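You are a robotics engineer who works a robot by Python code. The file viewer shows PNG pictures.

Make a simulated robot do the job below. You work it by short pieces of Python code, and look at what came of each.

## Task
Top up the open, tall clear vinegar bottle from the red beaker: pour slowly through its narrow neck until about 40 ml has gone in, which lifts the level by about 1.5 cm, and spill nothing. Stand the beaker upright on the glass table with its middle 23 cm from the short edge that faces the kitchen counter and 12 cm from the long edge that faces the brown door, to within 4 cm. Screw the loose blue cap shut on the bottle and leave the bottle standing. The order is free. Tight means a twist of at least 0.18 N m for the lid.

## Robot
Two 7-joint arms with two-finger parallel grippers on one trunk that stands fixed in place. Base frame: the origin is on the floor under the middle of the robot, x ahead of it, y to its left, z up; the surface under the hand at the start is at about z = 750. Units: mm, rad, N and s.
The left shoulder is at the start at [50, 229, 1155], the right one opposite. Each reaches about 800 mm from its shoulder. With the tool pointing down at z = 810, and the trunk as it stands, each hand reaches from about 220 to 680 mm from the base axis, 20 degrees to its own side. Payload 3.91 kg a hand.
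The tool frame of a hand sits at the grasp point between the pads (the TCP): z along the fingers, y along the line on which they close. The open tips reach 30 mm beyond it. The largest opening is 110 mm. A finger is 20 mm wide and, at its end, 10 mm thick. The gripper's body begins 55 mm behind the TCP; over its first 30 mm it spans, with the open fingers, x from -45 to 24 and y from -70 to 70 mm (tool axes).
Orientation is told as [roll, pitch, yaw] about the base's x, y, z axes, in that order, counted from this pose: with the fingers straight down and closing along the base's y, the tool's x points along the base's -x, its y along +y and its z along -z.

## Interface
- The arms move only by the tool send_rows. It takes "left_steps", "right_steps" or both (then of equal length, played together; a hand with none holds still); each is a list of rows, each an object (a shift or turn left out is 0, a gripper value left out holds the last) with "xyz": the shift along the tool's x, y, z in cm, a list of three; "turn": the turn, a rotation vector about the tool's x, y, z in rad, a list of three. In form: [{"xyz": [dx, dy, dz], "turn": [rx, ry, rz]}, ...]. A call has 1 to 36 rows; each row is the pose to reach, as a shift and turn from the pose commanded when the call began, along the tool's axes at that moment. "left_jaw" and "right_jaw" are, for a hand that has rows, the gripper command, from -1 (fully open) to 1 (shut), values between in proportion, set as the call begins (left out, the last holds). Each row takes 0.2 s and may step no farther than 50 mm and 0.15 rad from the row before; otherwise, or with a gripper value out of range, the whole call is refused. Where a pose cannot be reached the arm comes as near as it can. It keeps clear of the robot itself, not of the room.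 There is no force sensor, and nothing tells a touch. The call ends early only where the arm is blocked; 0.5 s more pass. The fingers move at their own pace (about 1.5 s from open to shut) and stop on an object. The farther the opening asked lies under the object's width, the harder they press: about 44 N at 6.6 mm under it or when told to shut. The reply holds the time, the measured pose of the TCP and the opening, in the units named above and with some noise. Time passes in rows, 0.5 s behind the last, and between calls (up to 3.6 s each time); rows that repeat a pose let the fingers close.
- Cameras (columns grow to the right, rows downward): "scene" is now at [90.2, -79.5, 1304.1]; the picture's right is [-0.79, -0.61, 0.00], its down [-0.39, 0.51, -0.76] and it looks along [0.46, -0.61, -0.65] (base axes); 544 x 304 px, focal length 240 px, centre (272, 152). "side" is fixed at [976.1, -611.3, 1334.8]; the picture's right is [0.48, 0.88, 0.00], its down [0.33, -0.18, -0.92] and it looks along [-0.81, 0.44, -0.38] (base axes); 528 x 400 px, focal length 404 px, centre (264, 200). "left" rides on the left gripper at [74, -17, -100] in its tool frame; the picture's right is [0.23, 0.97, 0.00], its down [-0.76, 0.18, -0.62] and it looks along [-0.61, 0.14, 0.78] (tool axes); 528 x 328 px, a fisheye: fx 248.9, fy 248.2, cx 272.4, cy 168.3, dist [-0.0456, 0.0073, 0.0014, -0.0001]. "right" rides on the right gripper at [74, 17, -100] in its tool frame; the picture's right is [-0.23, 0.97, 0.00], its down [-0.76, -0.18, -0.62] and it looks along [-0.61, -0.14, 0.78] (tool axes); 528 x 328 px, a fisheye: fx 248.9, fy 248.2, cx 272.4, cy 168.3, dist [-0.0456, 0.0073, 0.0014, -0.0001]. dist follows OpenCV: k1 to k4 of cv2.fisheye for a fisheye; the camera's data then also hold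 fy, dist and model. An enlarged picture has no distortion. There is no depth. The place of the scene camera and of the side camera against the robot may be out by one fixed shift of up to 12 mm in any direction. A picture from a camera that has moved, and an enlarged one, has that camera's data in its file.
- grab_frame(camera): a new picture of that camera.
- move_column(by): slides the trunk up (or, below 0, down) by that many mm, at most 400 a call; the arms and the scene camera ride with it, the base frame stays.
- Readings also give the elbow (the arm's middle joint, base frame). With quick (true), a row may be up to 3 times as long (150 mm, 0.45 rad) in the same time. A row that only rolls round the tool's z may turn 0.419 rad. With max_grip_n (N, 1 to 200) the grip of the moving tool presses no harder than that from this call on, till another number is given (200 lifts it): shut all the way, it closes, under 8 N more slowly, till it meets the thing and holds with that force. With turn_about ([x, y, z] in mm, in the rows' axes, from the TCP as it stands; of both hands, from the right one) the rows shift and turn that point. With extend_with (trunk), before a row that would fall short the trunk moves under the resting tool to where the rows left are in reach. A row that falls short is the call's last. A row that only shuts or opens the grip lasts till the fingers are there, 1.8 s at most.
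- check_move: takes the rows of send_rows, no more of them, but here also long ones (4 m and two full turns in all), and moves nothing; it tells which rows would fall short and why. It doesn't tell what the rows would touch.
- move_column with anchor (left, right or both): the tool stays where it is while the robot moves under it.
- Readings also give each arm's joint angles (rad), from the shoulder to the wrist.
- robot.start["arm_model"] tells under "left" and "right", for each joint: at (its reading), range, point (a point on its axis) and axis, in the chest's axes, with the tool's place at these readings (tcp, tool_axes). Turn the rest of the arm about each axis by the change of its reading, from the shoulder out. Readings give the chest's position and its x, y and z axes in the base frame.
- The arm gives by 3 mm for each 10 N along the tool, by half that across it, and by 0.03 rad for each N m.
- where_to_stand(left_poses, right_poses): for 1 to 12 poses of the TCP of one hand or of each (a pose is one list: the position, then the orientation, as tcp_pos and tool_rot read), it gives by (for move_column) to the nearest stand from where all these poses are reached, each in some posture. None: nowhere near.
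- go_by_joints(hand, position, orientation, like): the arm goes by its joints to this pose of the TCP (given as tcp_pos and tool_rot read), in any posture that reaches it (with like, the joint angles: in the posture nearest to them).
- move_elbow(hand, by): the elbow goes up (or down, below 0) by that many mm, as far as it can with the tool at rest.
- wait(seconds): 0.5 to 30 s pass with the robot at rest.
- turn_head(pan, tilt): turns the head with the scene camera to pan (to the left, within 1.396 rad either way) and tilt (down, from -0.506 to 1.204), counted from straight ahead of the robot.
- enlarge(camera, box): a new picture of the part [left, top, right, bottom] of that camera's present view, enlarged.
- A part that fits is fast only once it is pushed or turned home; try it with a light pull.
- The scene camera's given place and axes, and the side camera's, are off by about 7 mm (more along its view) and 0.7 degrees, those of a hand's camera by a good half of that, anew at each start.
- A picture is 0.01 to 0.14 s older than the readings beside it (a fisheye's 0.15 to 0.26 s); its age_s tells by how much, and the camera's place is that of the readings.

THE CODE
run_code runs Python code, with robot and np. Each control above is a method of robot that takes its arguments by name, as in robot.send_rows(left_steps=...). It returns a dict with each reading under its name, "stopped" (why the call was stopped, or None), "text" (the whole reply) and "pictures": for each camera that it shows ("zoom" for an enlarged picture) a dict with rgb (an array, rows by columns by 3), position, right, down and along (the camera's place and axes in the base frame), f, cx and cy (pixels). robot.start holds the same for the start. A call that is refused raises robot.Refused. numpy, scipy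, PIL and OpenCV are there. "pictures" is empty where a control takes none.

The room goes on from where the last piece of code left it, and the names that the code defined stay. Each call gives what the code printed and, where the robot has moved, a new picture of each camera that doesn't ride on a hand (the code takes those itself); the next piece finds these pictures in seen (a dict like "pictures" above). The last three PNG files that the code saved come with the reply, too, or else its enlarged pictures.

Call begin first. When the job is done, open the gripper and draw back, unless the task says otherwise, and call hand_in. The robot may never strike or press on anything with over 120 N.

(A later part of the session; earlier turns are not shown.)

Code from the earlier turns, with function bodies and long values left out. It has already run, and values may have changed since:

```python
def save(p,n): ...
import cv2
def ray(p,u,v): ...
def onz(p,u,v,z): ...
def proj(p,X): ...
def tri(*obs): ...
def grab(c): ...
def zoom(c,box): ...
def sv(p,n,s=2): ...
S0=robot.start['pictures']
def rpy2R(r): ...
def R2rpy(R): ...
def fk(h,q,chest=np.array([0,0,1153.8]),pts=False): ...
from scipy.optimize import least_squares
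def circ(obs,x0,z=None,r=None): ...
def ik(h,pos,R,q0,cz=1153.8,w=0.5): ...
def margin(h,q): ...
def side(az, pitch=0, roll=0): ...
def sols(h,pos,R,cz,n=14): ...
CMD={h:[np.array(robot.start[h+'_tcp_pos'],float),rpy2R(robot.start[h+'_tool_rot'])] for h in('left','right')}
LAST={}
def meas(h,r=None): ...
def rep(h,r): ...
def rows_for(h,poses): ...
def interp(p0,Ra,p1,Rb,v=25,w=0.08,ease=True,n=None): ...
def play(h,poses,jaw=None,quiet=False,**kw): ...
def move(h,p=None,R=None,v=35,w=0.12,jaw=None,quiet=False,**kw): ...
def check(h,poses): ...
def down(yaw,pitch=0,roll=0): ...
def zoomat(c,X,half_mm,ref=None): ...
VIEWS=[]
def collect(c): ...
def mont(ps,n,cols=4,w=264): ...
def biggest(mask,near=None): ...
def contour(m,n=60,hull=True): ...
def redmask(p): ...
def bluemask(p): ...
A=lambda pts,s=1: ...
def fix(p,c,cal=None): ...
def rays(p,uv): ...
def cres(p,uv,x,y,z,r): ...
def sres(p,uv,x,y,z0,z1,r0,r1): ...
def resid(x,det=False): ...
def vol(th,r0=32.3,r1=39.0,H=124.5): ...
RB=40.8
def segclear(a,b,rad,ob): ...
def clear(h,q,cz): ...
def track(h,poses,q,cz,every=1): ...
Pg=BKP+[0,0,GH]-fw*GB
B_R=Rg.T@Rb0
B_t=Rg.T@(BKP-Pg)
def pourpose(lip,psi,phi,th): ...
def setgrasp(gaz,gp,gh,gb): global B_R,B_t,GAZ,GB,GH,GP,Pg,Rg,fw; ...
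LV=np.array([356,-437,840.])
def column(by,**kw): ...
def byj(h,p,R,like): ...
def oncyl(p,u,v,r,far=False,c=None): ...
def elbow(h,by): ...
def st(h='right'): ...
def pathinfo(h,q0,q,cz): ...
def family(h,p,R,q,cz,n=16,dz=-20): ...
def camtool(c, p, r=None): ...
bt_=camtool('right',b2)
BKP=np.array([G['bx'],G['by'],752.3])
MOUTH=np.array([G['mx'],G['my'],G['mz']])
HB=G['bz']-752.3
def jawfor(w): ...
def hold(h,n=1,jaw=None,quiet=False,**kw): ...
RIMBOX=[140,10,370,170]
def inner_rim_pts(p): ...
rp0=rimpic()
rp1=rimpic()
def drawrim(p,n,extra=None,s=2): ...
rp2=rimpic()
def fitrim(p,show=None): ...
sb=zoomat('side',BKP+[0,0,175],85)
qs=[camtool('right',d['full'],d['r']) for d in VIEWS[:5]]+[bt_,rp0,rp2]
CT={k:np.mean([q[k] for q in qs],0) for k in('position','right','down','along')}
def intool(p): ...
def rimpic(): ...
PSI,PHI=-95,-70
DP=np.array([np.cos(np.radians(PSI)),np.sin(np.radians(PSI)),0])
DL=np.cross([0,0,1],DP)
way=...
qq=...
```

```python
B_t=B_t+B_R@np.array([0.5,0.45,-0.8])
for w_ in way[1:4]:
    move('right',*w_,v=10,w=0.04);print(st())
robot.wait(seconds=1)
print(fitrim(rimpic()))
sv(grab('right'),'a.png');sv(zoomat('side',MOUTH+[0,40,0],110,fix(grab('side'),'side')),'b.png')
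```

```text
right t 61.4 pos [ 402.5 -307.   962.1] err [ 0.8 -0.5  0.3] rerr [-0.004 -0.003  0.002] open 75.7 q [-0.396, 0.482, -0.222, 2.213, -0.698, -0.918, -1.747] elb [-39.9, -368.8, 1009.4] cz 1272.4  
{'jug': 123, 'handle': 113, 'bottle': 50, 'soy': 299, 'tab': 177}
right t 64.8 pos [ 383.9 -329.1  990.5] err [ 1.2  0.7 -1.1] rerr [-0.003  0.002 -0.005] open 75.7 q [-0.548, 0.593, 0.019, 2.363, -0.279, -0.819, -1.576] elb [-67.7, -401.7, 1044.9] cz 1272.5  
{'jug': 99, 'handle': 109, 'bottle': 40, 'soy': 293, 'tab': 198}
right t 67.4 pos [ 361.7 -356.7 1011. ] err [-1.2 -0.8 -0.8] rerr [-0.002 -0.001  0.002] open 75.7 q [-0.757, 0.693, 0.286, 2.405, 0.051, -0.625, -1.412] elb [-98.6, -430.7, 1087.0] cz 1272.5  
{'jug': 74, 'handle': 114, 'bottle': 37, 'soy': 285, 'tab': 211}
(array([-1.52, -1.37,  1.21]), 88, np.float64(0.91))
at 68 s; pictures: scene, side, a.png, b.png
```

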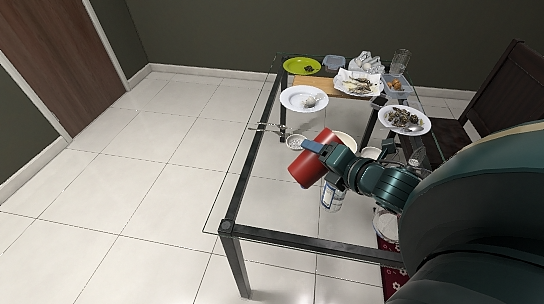

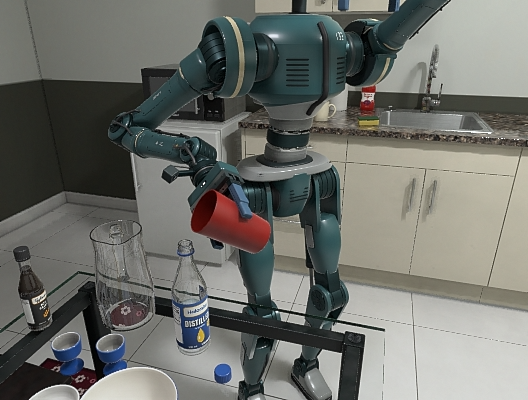

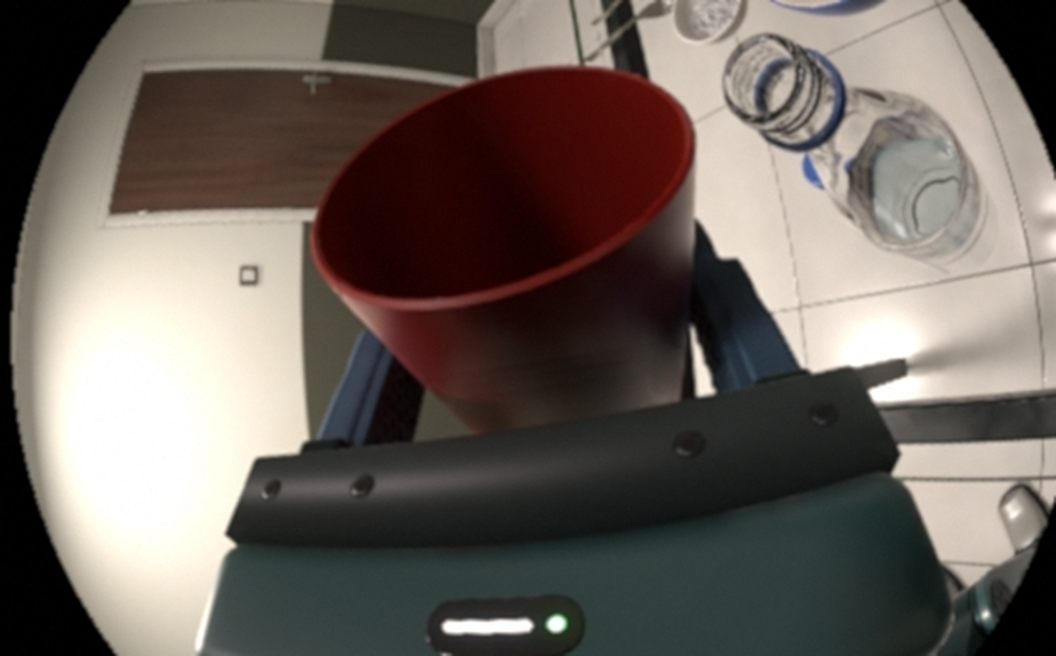

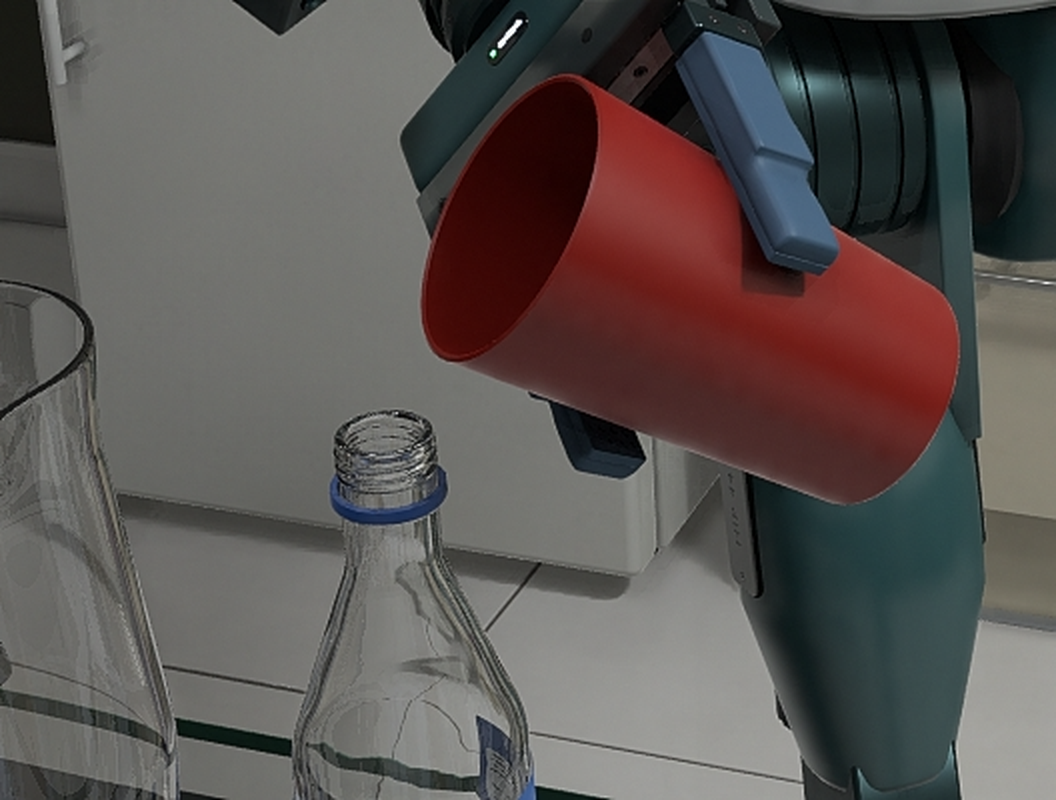

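```python
def lipto(back,up,th,lat=0,n=None,rate=3.0,quiet=False):
    # move with the lip on a straight line, tilt at about rate deg/s
    global PS
    a=np.array(PS,float);b=np.array([back,up,th,lat],float)
    n=n or int(max(3,np.ceil(abs(b[2]-a[2])/rate/0.2),np.ceil(np.linalg.norm((b-a)[[0,1,3]])/3)))
    ps=[]
    for i in range(1,n+1):
        c=a+(b-a)*i/n;ps.append(pourpose(MOUTH-DP*c[0]+DL*c[3]+[0,0,c[1]],PSI,PHI,c[2]))
    PS=list(b);return play('right',ps,quiet=quiet)
o_=np.array([5,12,0.]);PS=[-o_@DP,25,55,o_@DL]
SIDE=fix(grab('side'),'side')
def state():
    tp,tR=meas('right');Rb=tR@B_R;ax=Rb[:,2];c=tp+tR@B_t+ax*HB
    dn=np.array([0,0,-1.]);dn=dn-ax*(dn@ax);dn/=np.linalg.norm(dn);lip=c+dn*RB
    e=lip-MOUTH;return dict(th=round(float(np.degrees(np.arccos(ax[2]))),2),back=round(float(-e@DP),1),lat=round(float(e@DL),1),up=round(float(e[2]),1)),lip,c,Rb
def overlay(p,s=2,draw=True):
    im=cv2.resize(p['rgb'],None,fx=s,fy=s,interpolation=cv2.INTER_CUBIC)
    if draw:
        _,lip,c,Rb=state();t=np.linspace(0,2*np.pi,60,endpoint=False);C=np.stack([np.cos(t),np.sin(t),0*t],1)
        for P,col in[(c+RB*C@Rb.T,(0,255,0)),(c-HB*Rb[:,2]+33.6*C@Rb.T,(0,255,0)),(MOUTH+10.1*C[::3],(255,255,0)),([lip],(0,255,255)),([MOUTH],(255,0,255))]:
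            for u,v in proj(p,np.array(P))*s:
                if abs(u)<5000 and abs(v)<5000:cv2.circle(im,(int(u),int(v)),2,col,-1)
    return im
def handview(half=35,X=None):
    tp,tR=meas('right');g=dict(S0['right']);g['position']=tp+tR@CT['position']
    for k in('right','down','along'):g[k]=tR@CT[k]
    z=zoomat('right',MOUTH+[0,0,5]-DP*8 if X is None else X,half,g);z=dict(z)
    for k in('position','right','down','along'):z[k]=g[k]
    return z
lipto(5,14,63);LAST['r']=robot.wait(seconds=1);print(state()[0])
hv=handview();sv(overlay(hv),'a.png',1)
sz=fix(zoomat('side',MOUTH+[0,0,10],40,SIDE),'side');sv(overlay(sz),'b.png',1)
sz2=fix(zoomat('side',MOUTH+[0,60,20],90,SIDE),'side');sv(overlay(sz2),'c.png',1)
```

```text
right t 71.5 pos [ 356.7 -365.1 1009.4] err [-0.8 -0.2 -1.1] rerr [-0.003 -0.003 -0.   ] open 75.7 q [-0.836, 0.714, 0.367, 2.375, 0.176, -0.501, -1.351] elb [-110.2, -436.5, 1102.0] cz 1272.5  
{'th': 62.86, 'back': 4.7, 'lat': -1.0, 'up': 13.0}
at 73 s; pictures: scene, side, a.png, b.png, c.png
```

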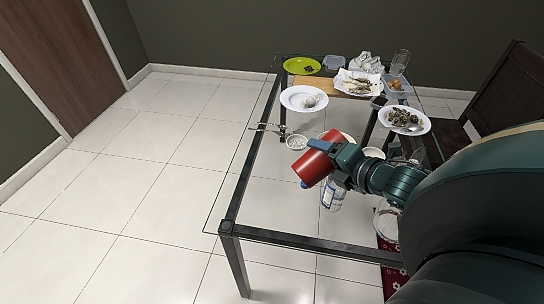

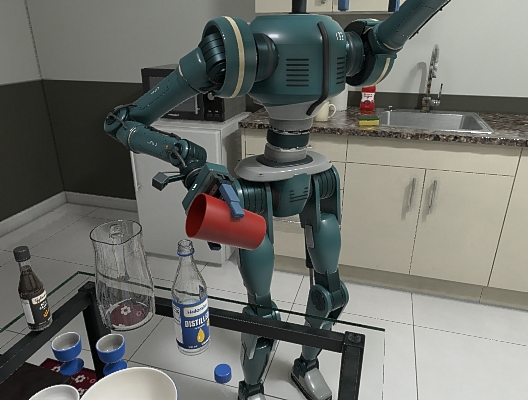

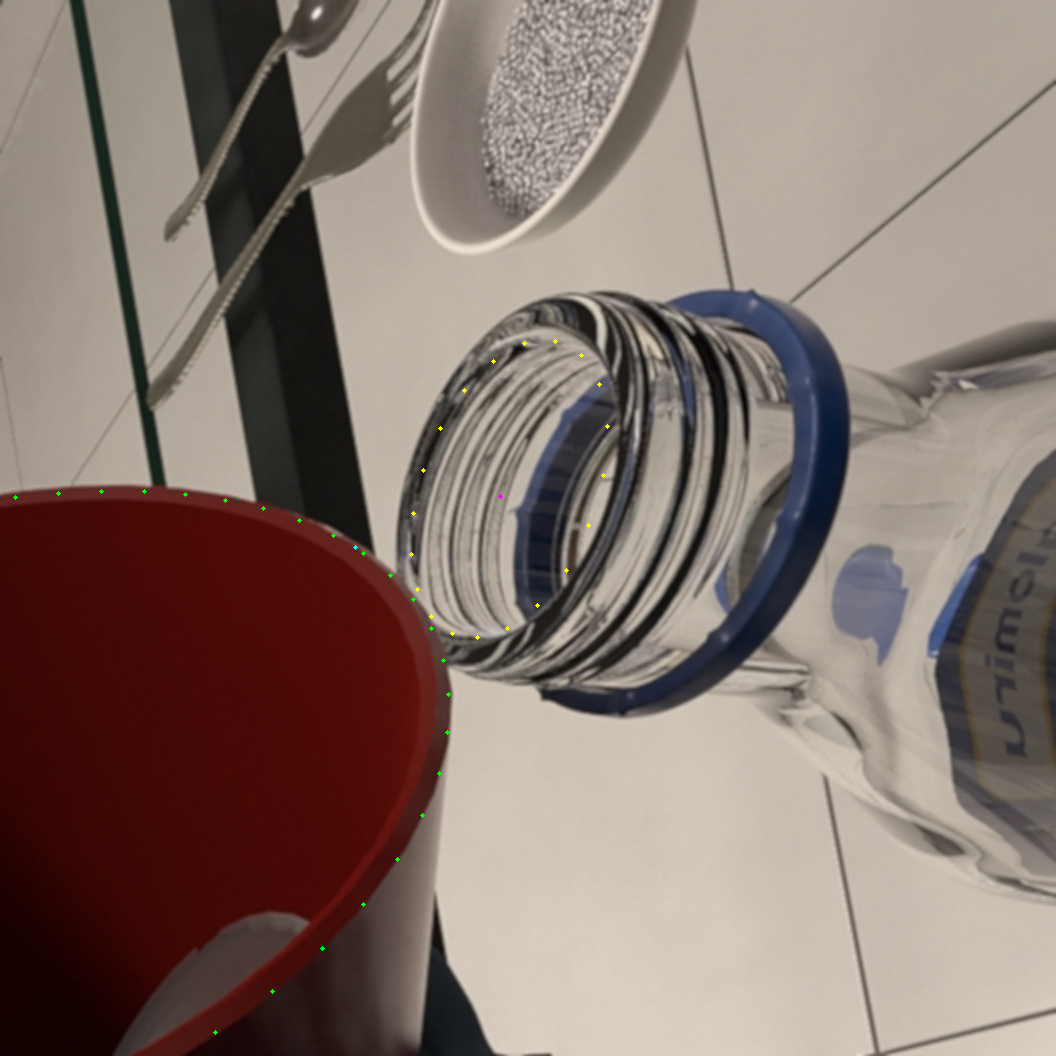

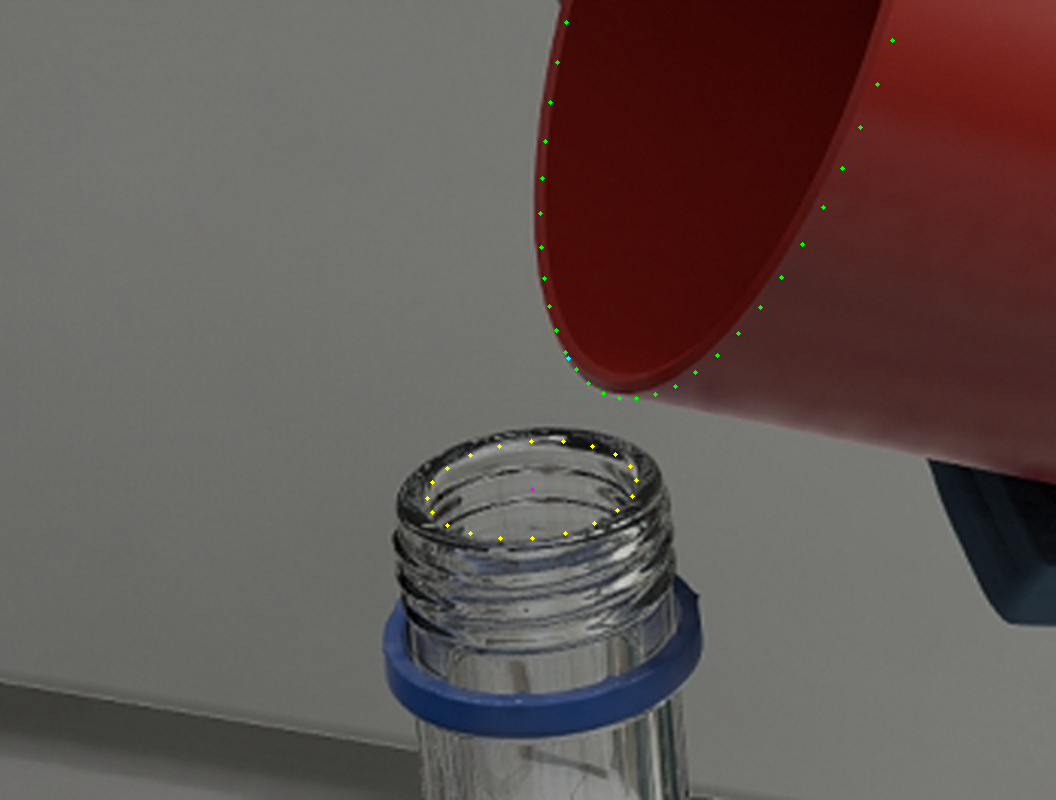

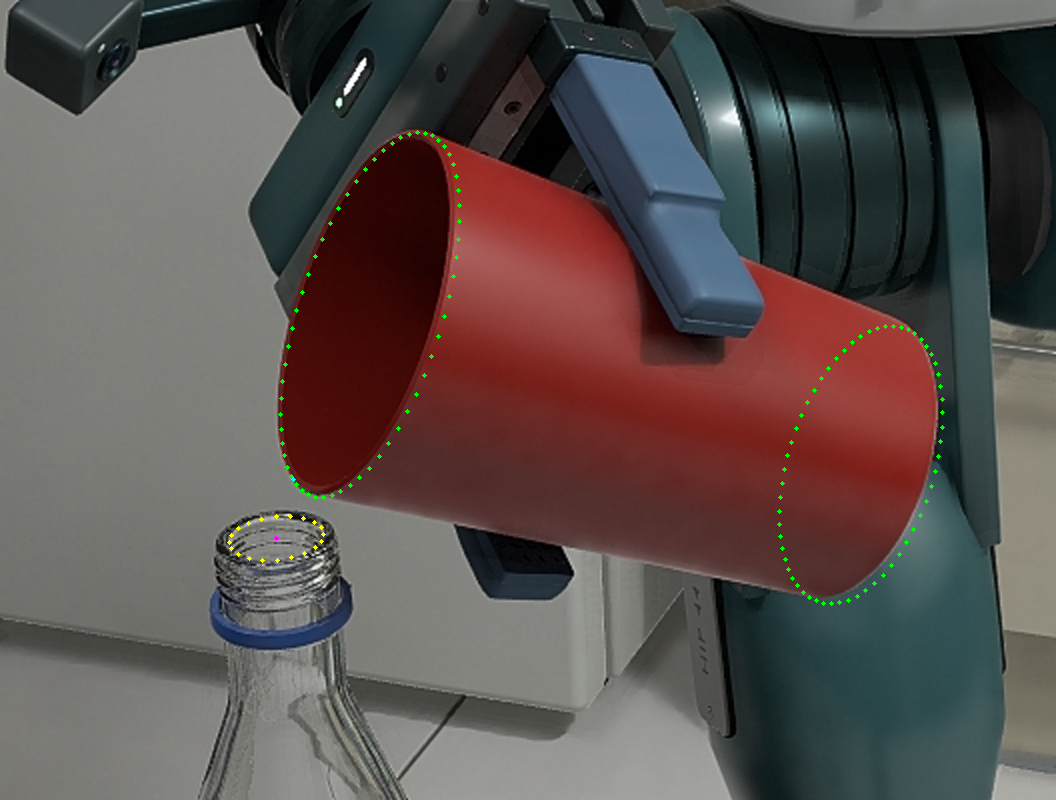

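```python
RI0,RI1,ZB=32.2,39.0,4.0
def oninner(p,u,v):
    _,lip,c,Rb=state();o,d=ray(p,u,v);ob=Rb.T@(o-c);db=Rb.T@d
    ts=np.linspace(60,300,4801);P=ob+ts[:,None]*db;r=RI1+(RI1-RI0)*P[:,2]/(HB-ZB);f=np.hypot(P[:,0],P[:,1])-r
    i=np.where((f[:-1]<0)&(f[1:]>=0))[0][-1];return o+d*ts[i],P[i]
def volz(th,dz):
    # volume with the surface dz above the inner lip
    H=HB-ZB;z=np.linspace(0,H,400);r=RI0+(RI1-RI0)*z/H;t=np.radians(th)
    d=np.clip((RI1-((H-z)*np.cos(t)+dz)/np.sin(t))/r,-1,1)
    return np.trapezoid(r*r*(np.arccos(d)-d*np.sqrt(1-d*d)),z)/1000
def tongue(p,pts):
    s,lip,c,Rb=state();zl=lip[2]+(RB-RI1)*np.sin(np.radians(s['th']))
    for u,v in pts:
        W,Pb=oninner(p,u/2,v/2);print('  depth',Pb[2].round(1),'dz',(W[2]-zl).round(2),'V',volz(s['th'],W[2]-zl).round(1))
tongue(hv,[(275,912),(200,950),(150,1000),(310,922)])
print([(t,volz(t,0).round(1)) for t in range(69,82)])
def sidelevel():return fix(zoomat('side',LV+[0,0,35],45,SIDE),'side')
SL0=sidelevel();sv(SL0,'a.png')
HL0=handview(45,LV);sv(HL0,'b.png')
sv(zoomat('scene',LV-[8,0,10],70),'c.png')
```

```text
depth -38.6 dz -14.73 V 86.3
  depth -48.2 dz -14.81 V 85.9
  depth -57.5 dz -14.42 V 88.0
  depth -36.8 dz -14.88 V 85.5
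[(69, np.float64(124.5)), (70, np.float64(114.7)), (71, np.float64(105.1)), (72, np.float64(95.7)), (73, np.float64(86.6)), (74, np.float64(77.7)), (75, np.float64(69.1)), (76, np.float64(60.8)), (77, np.float64(52.9)), (78, np.float64(45.2)), (79, np.float64(38.0)), (80, np.float64(31.1)), (81, np.float64(24.7))]
at 73 s; pictures: a.png, b.png, c.png
```

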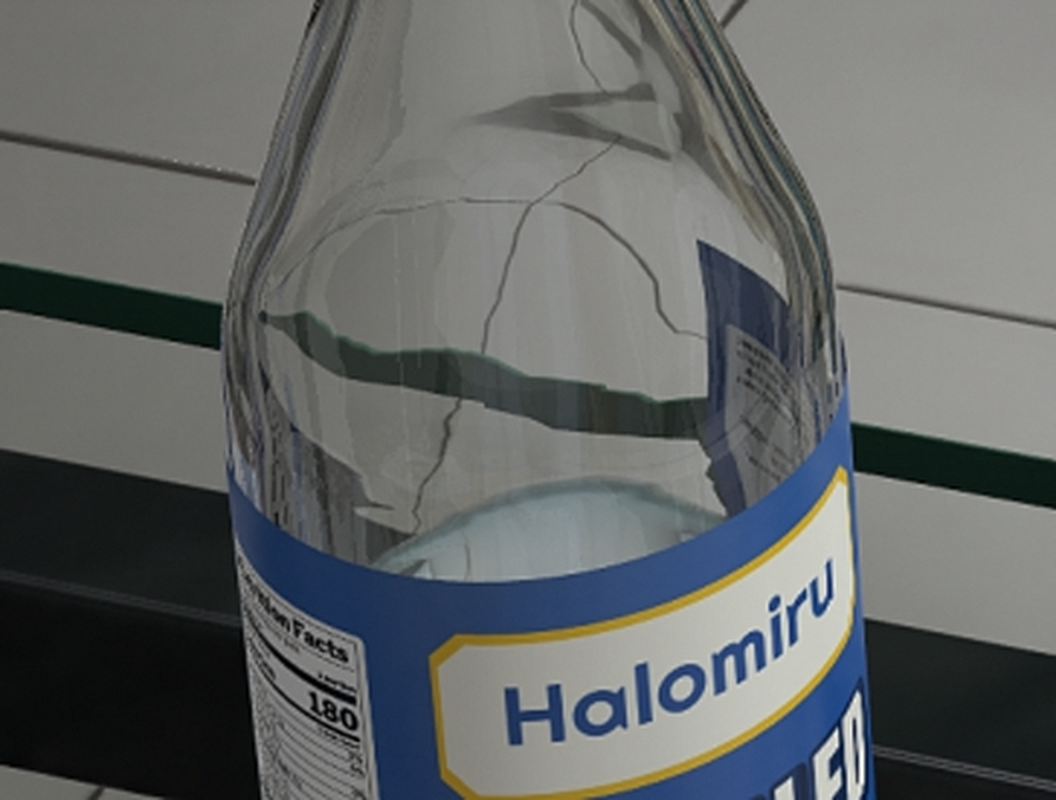

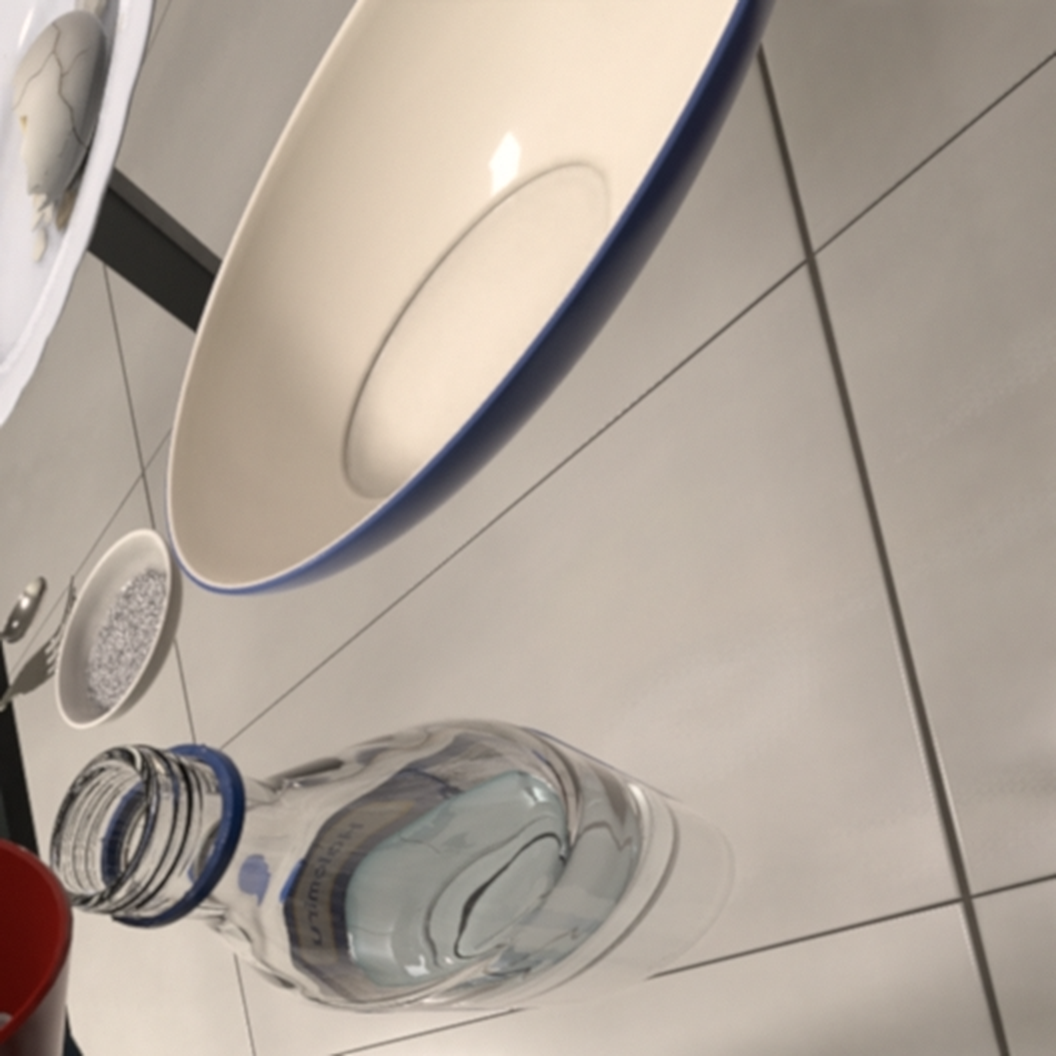

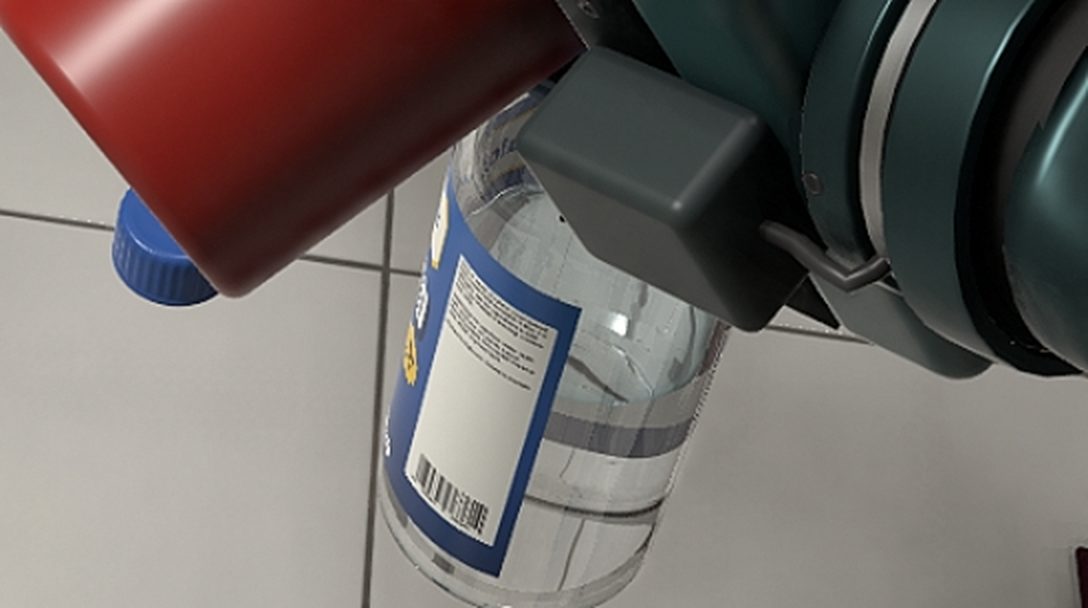

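```python
def scenelevel():return fix(zoom('scene',SCBOX),'scene')
g=fix(grab('scene'),'scene');uv=proj(g,LV+[-20,20,5])[0];SCBOX=[int(uv[0]-27),int(uv[1]-15),int(uv[0]+27),int(uv[1]+15)]
def look(wait=0.5,draw=False):
    global hv,sz,SL,SC
    if wait:LAST['r']=robot.wait(seconds=wait)
    print(LAST['r']['time'],state()[0])
    hv=handview();sz=fix(zoomat('side',MOUTH+[0,0,-5],35,SIDE),'side');SL=sidelevel();SC=scenelevel()
    sv(overlay(hv,draw=draw),'a.png',1)
    sv(np.hstack([sz['rgb'],SL['rgb']]),'b.png',1.5);sv(SC,'c.png')
lipto(3.5,8.5,71,1.2,rate=2);look(1.0)
SC0=SC
```

```text
right t 76.6 pos [ 357.6 -368.9 1013.7] err [-0.7  0.1 -0.4] rerr [-0.005 -0.002  0.003] open 75.7 q [-0.876, 0.752, 0.417, 2.351, 0.298, -0.417, -1.286] elb [-111.3, -444.5, 1115.3] cz 1272.5  
77.7 {'th': 70.68, 'back': 3.4, 'lat': 0.6, 'up': 8.5}
at 78 s; pictures: scene, side, a.png, b.png, c.png
```

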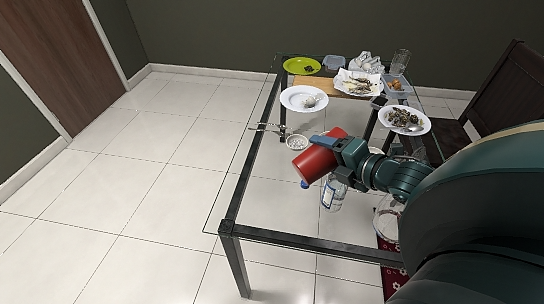

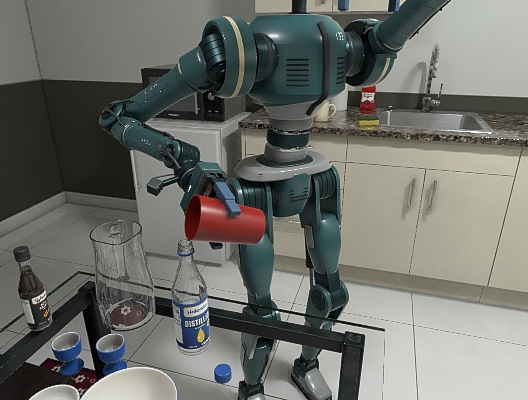

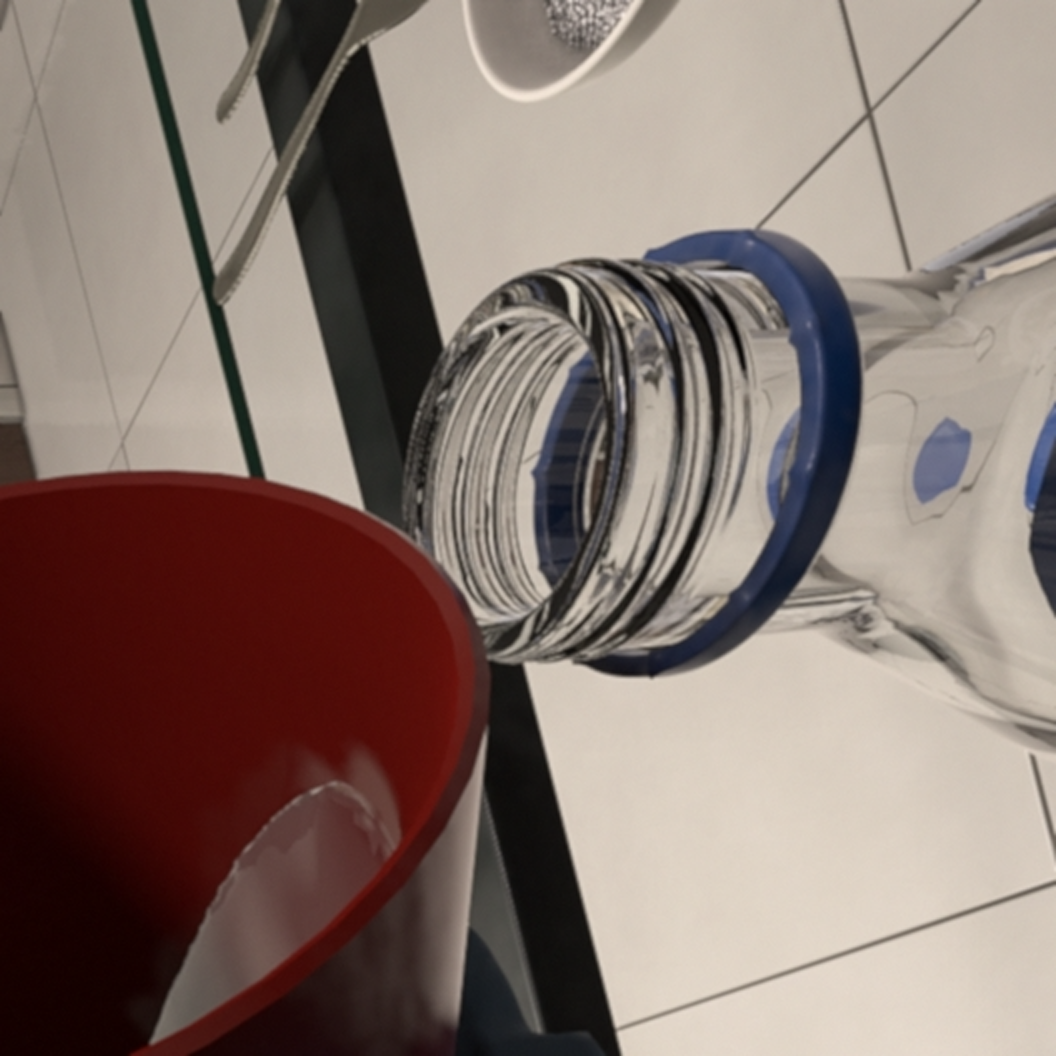

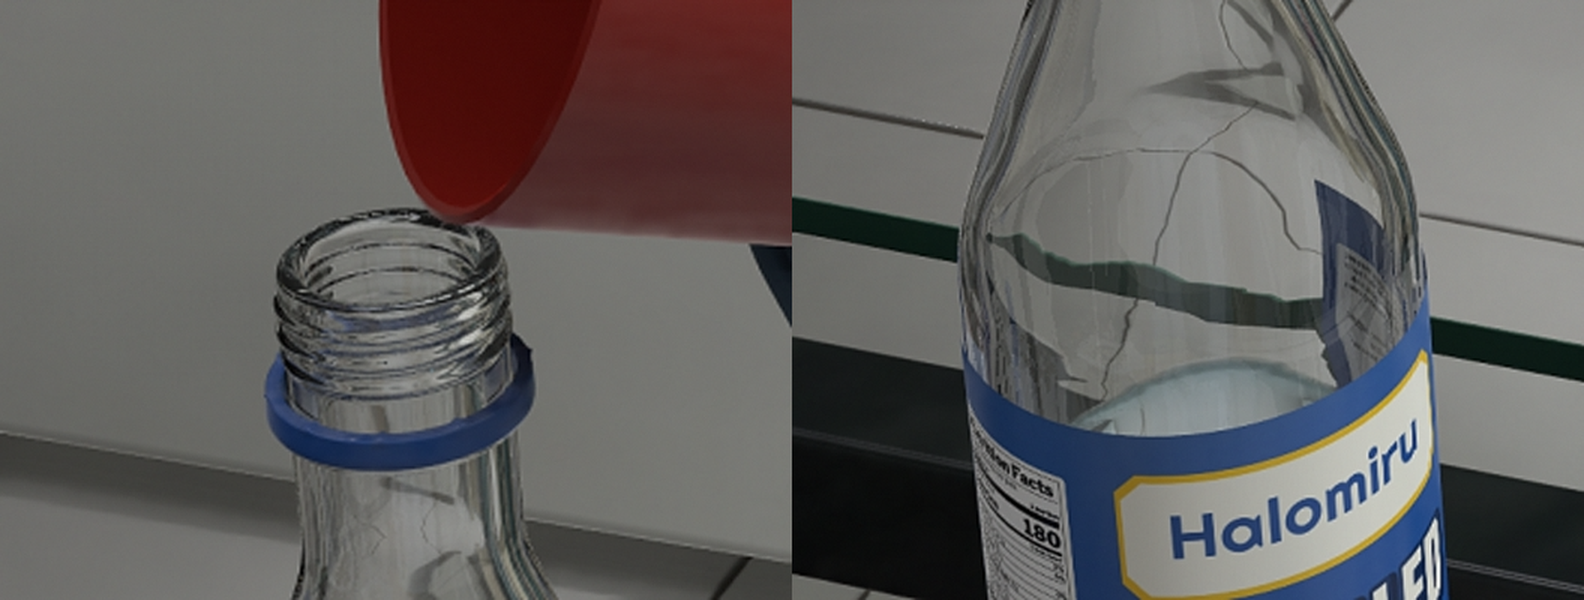

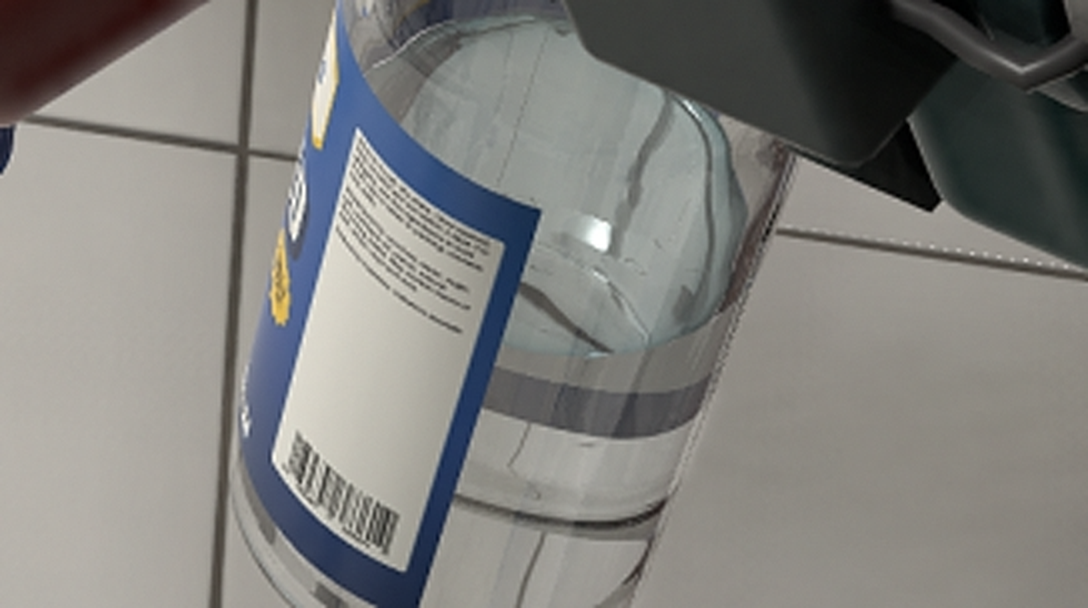

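```python
tongue(hv,[(335,783),(240,860),(180,970),(390,845)])
s,lip,c,Rb=state()
print('model mouth px',proj(hv,MOUTH)*2,'lip px',proj(hv,lip)*2)
for nm,d in[('back',-DP),('lat',DL),('up',np.array([0,0,1.]))]:print(nm,((proj(hv,MOUTH+d)-proj(hv,MOUTH))*2).round(1),((proj(sz,MOUTH+d)-proj(sz,MOUTH))*2).round(1))
sv(overlay(hv),'a.png',1);sv(overlay(sz),'b.png',1)
def lev_sc(pts):return [round(float(oncyl(SC,u/2,v/2,29.1)[2]),1) for u,v in pts]
def lev_sd(pts):return [round(float(oncyl(SL,(u-792)/1.5,v/1.5,29.1,True)[2]),1) for u,v in pts]
print(lev_sc([(580,354),(510,346),(640,350)]),lev_sd([(1240,358),(1160,376)]),oncyl(SC,541/2,210/2,32))
```

```text
depth -24.0 dz -6.3 V 67.3
  depth -38.3 dz -5.96 V 69.2
  depth -56.2 dz -5.26 V 73.3
  depth -25.6 dz -6.94 V 63.7
model mouth px [[500.28344274 482.90646989]] lip px [[393.67752034 532.13041778]]
back [[-4.2 14.3]] [[11.4 -2.1]]
lat [[-7.5 -4. ]] [[2.7 5. ]]
up [[-10.4   0.4]] [[ -0.8 -10.2]]
[838.6, 838.6, 837.1] [843.5, 841.8] [ 338.14409651 -410.52345756  873.90665472]
at 78 s; pictures: a.png, b.png
```

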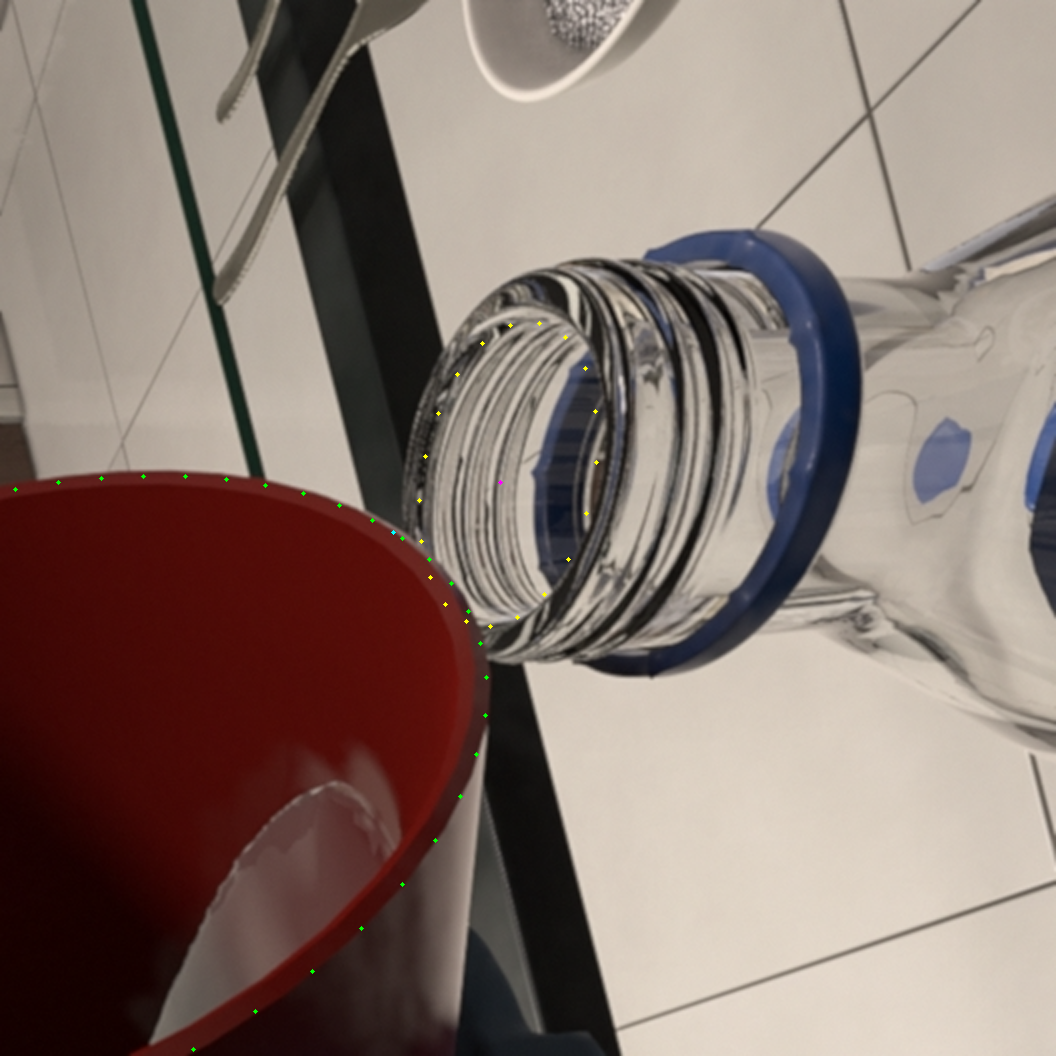

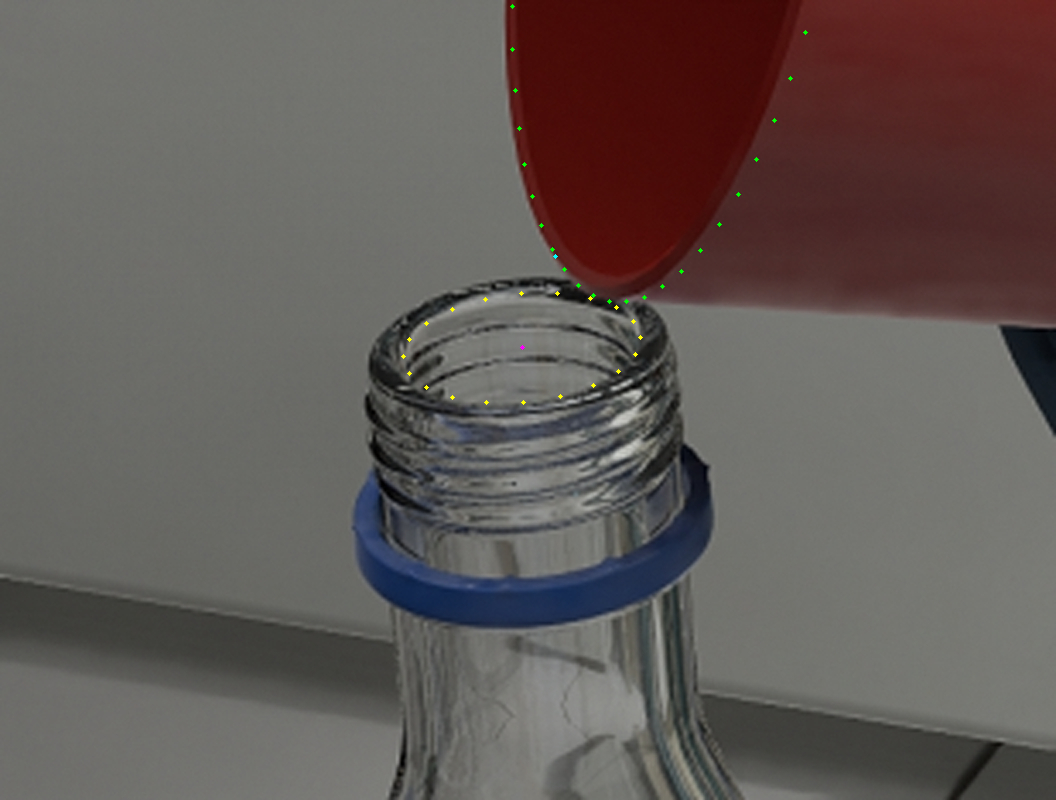

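```python
ims=[]
for i in range(6):
    LAST['r']=robot.wait(seconds=0.7);ims.append(handview())
mont(ims,'a.png',3,440)
hv=ims[-1];sv(hv,'b.png')
sv(zoom('side',[130,280,330,400]),'c.png')
```

```text
at 82 s; pictures: scene, side, a.png, b.png, c.png
```

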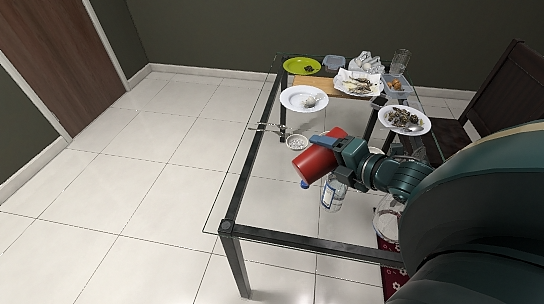

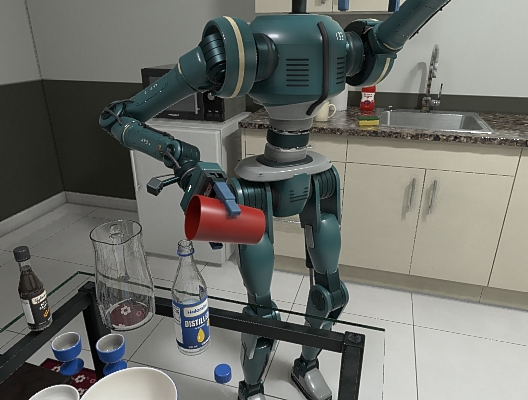

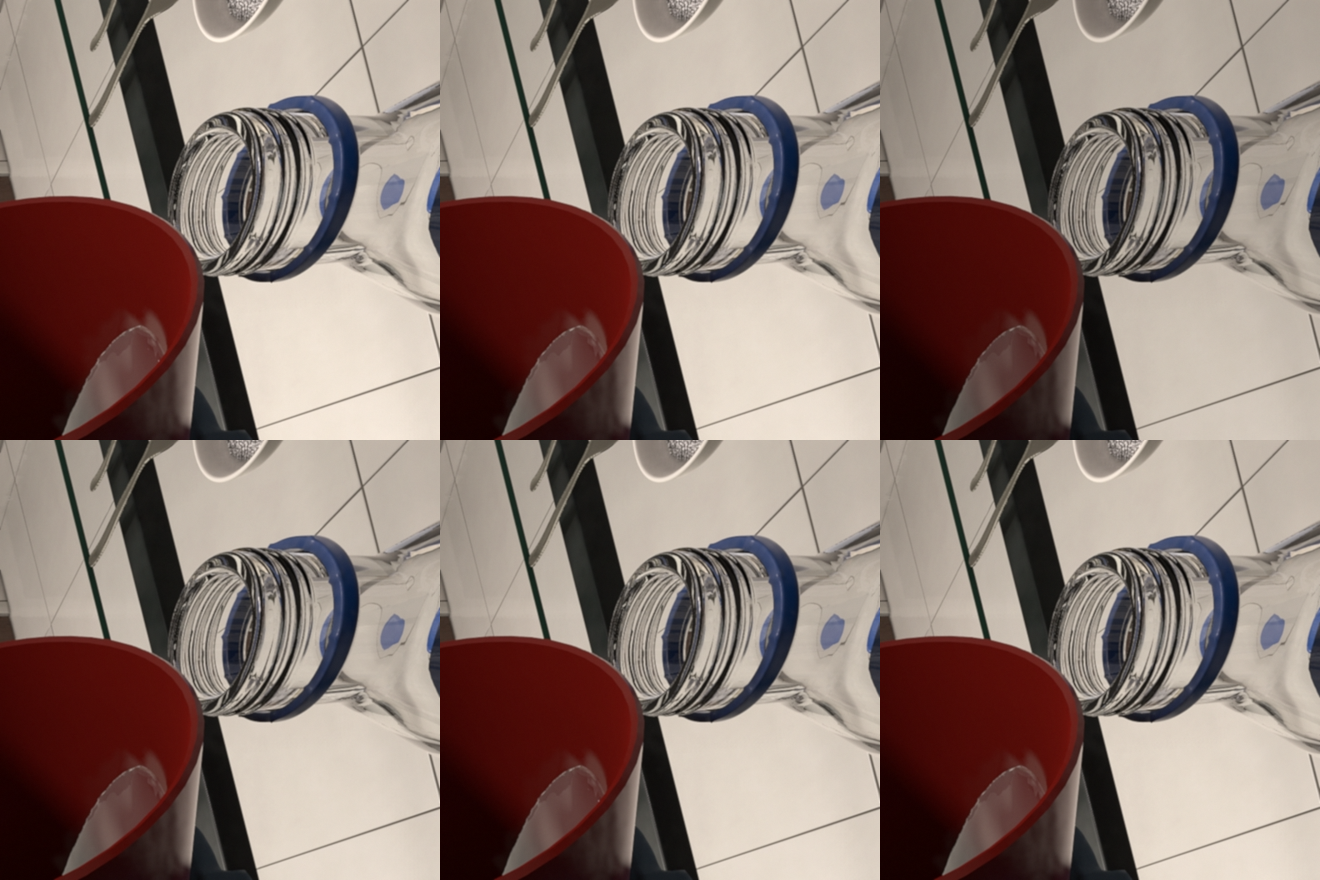

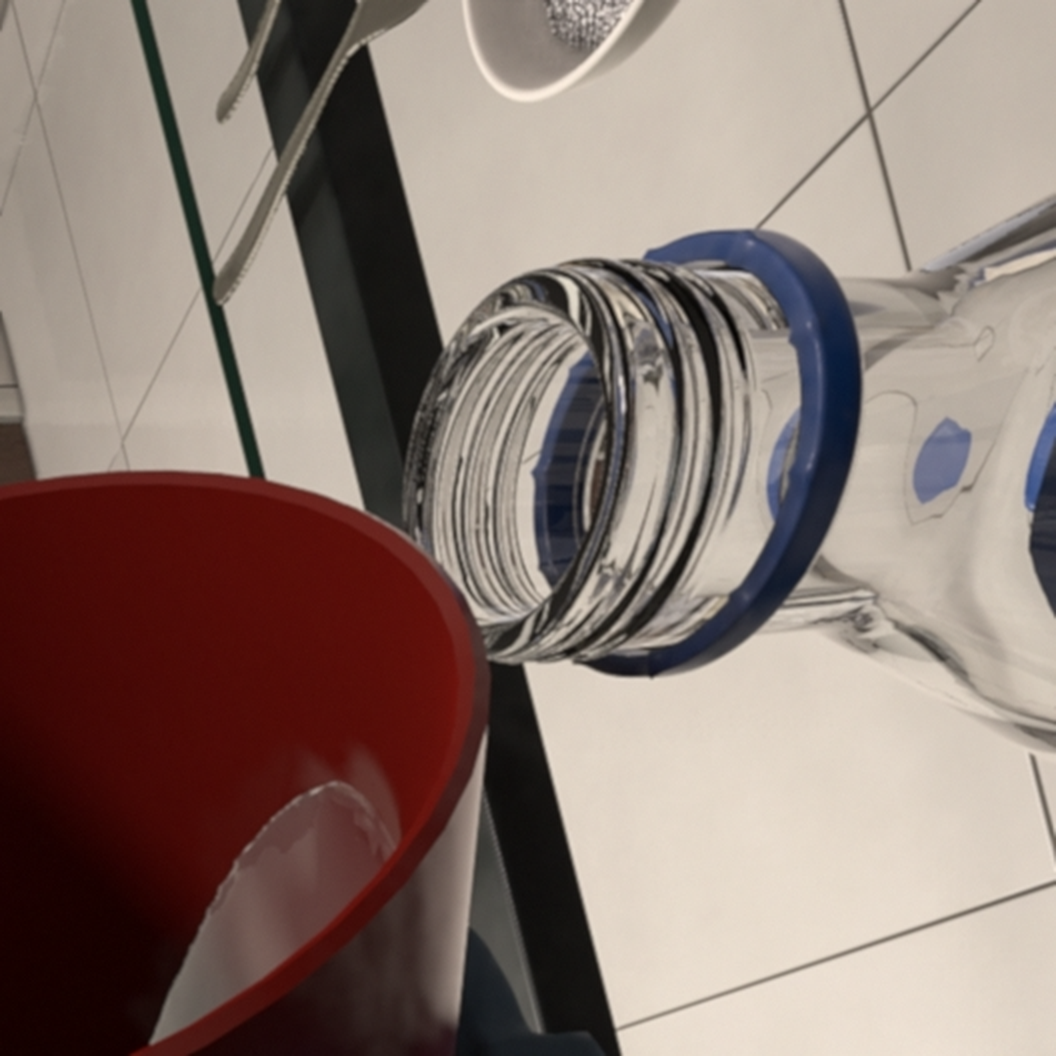

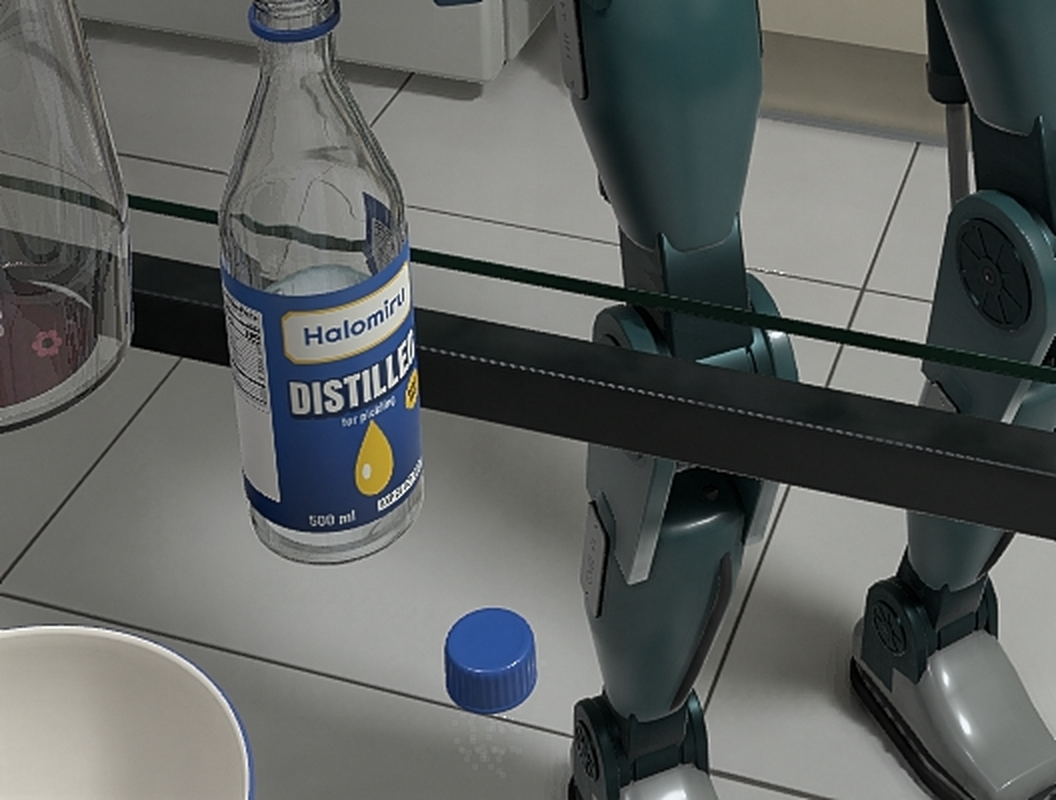

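```python
lipto(3.2,7.5,73.2,0.8,rate=0.8);look(1.0)
```

```text
right t 84.8 pos [ 357.9 -370.5 1014.7] err [ 0.1 -0.3 -0.9] rerr [0.002 0.004 0.002] open 75.7 q [-0.892, 0.766, 0.435, 2.344, 0.337, -0.391, -1.267] elb [-106.1, -450.7, 1120.7] cz 1272.5  
85.9 {'th': 73.2, 'back': 2.9, 'lat': 1.1, 'up': 6.6}
at 86 s; pictures: scene, side, a.png, b.png, c.png
```

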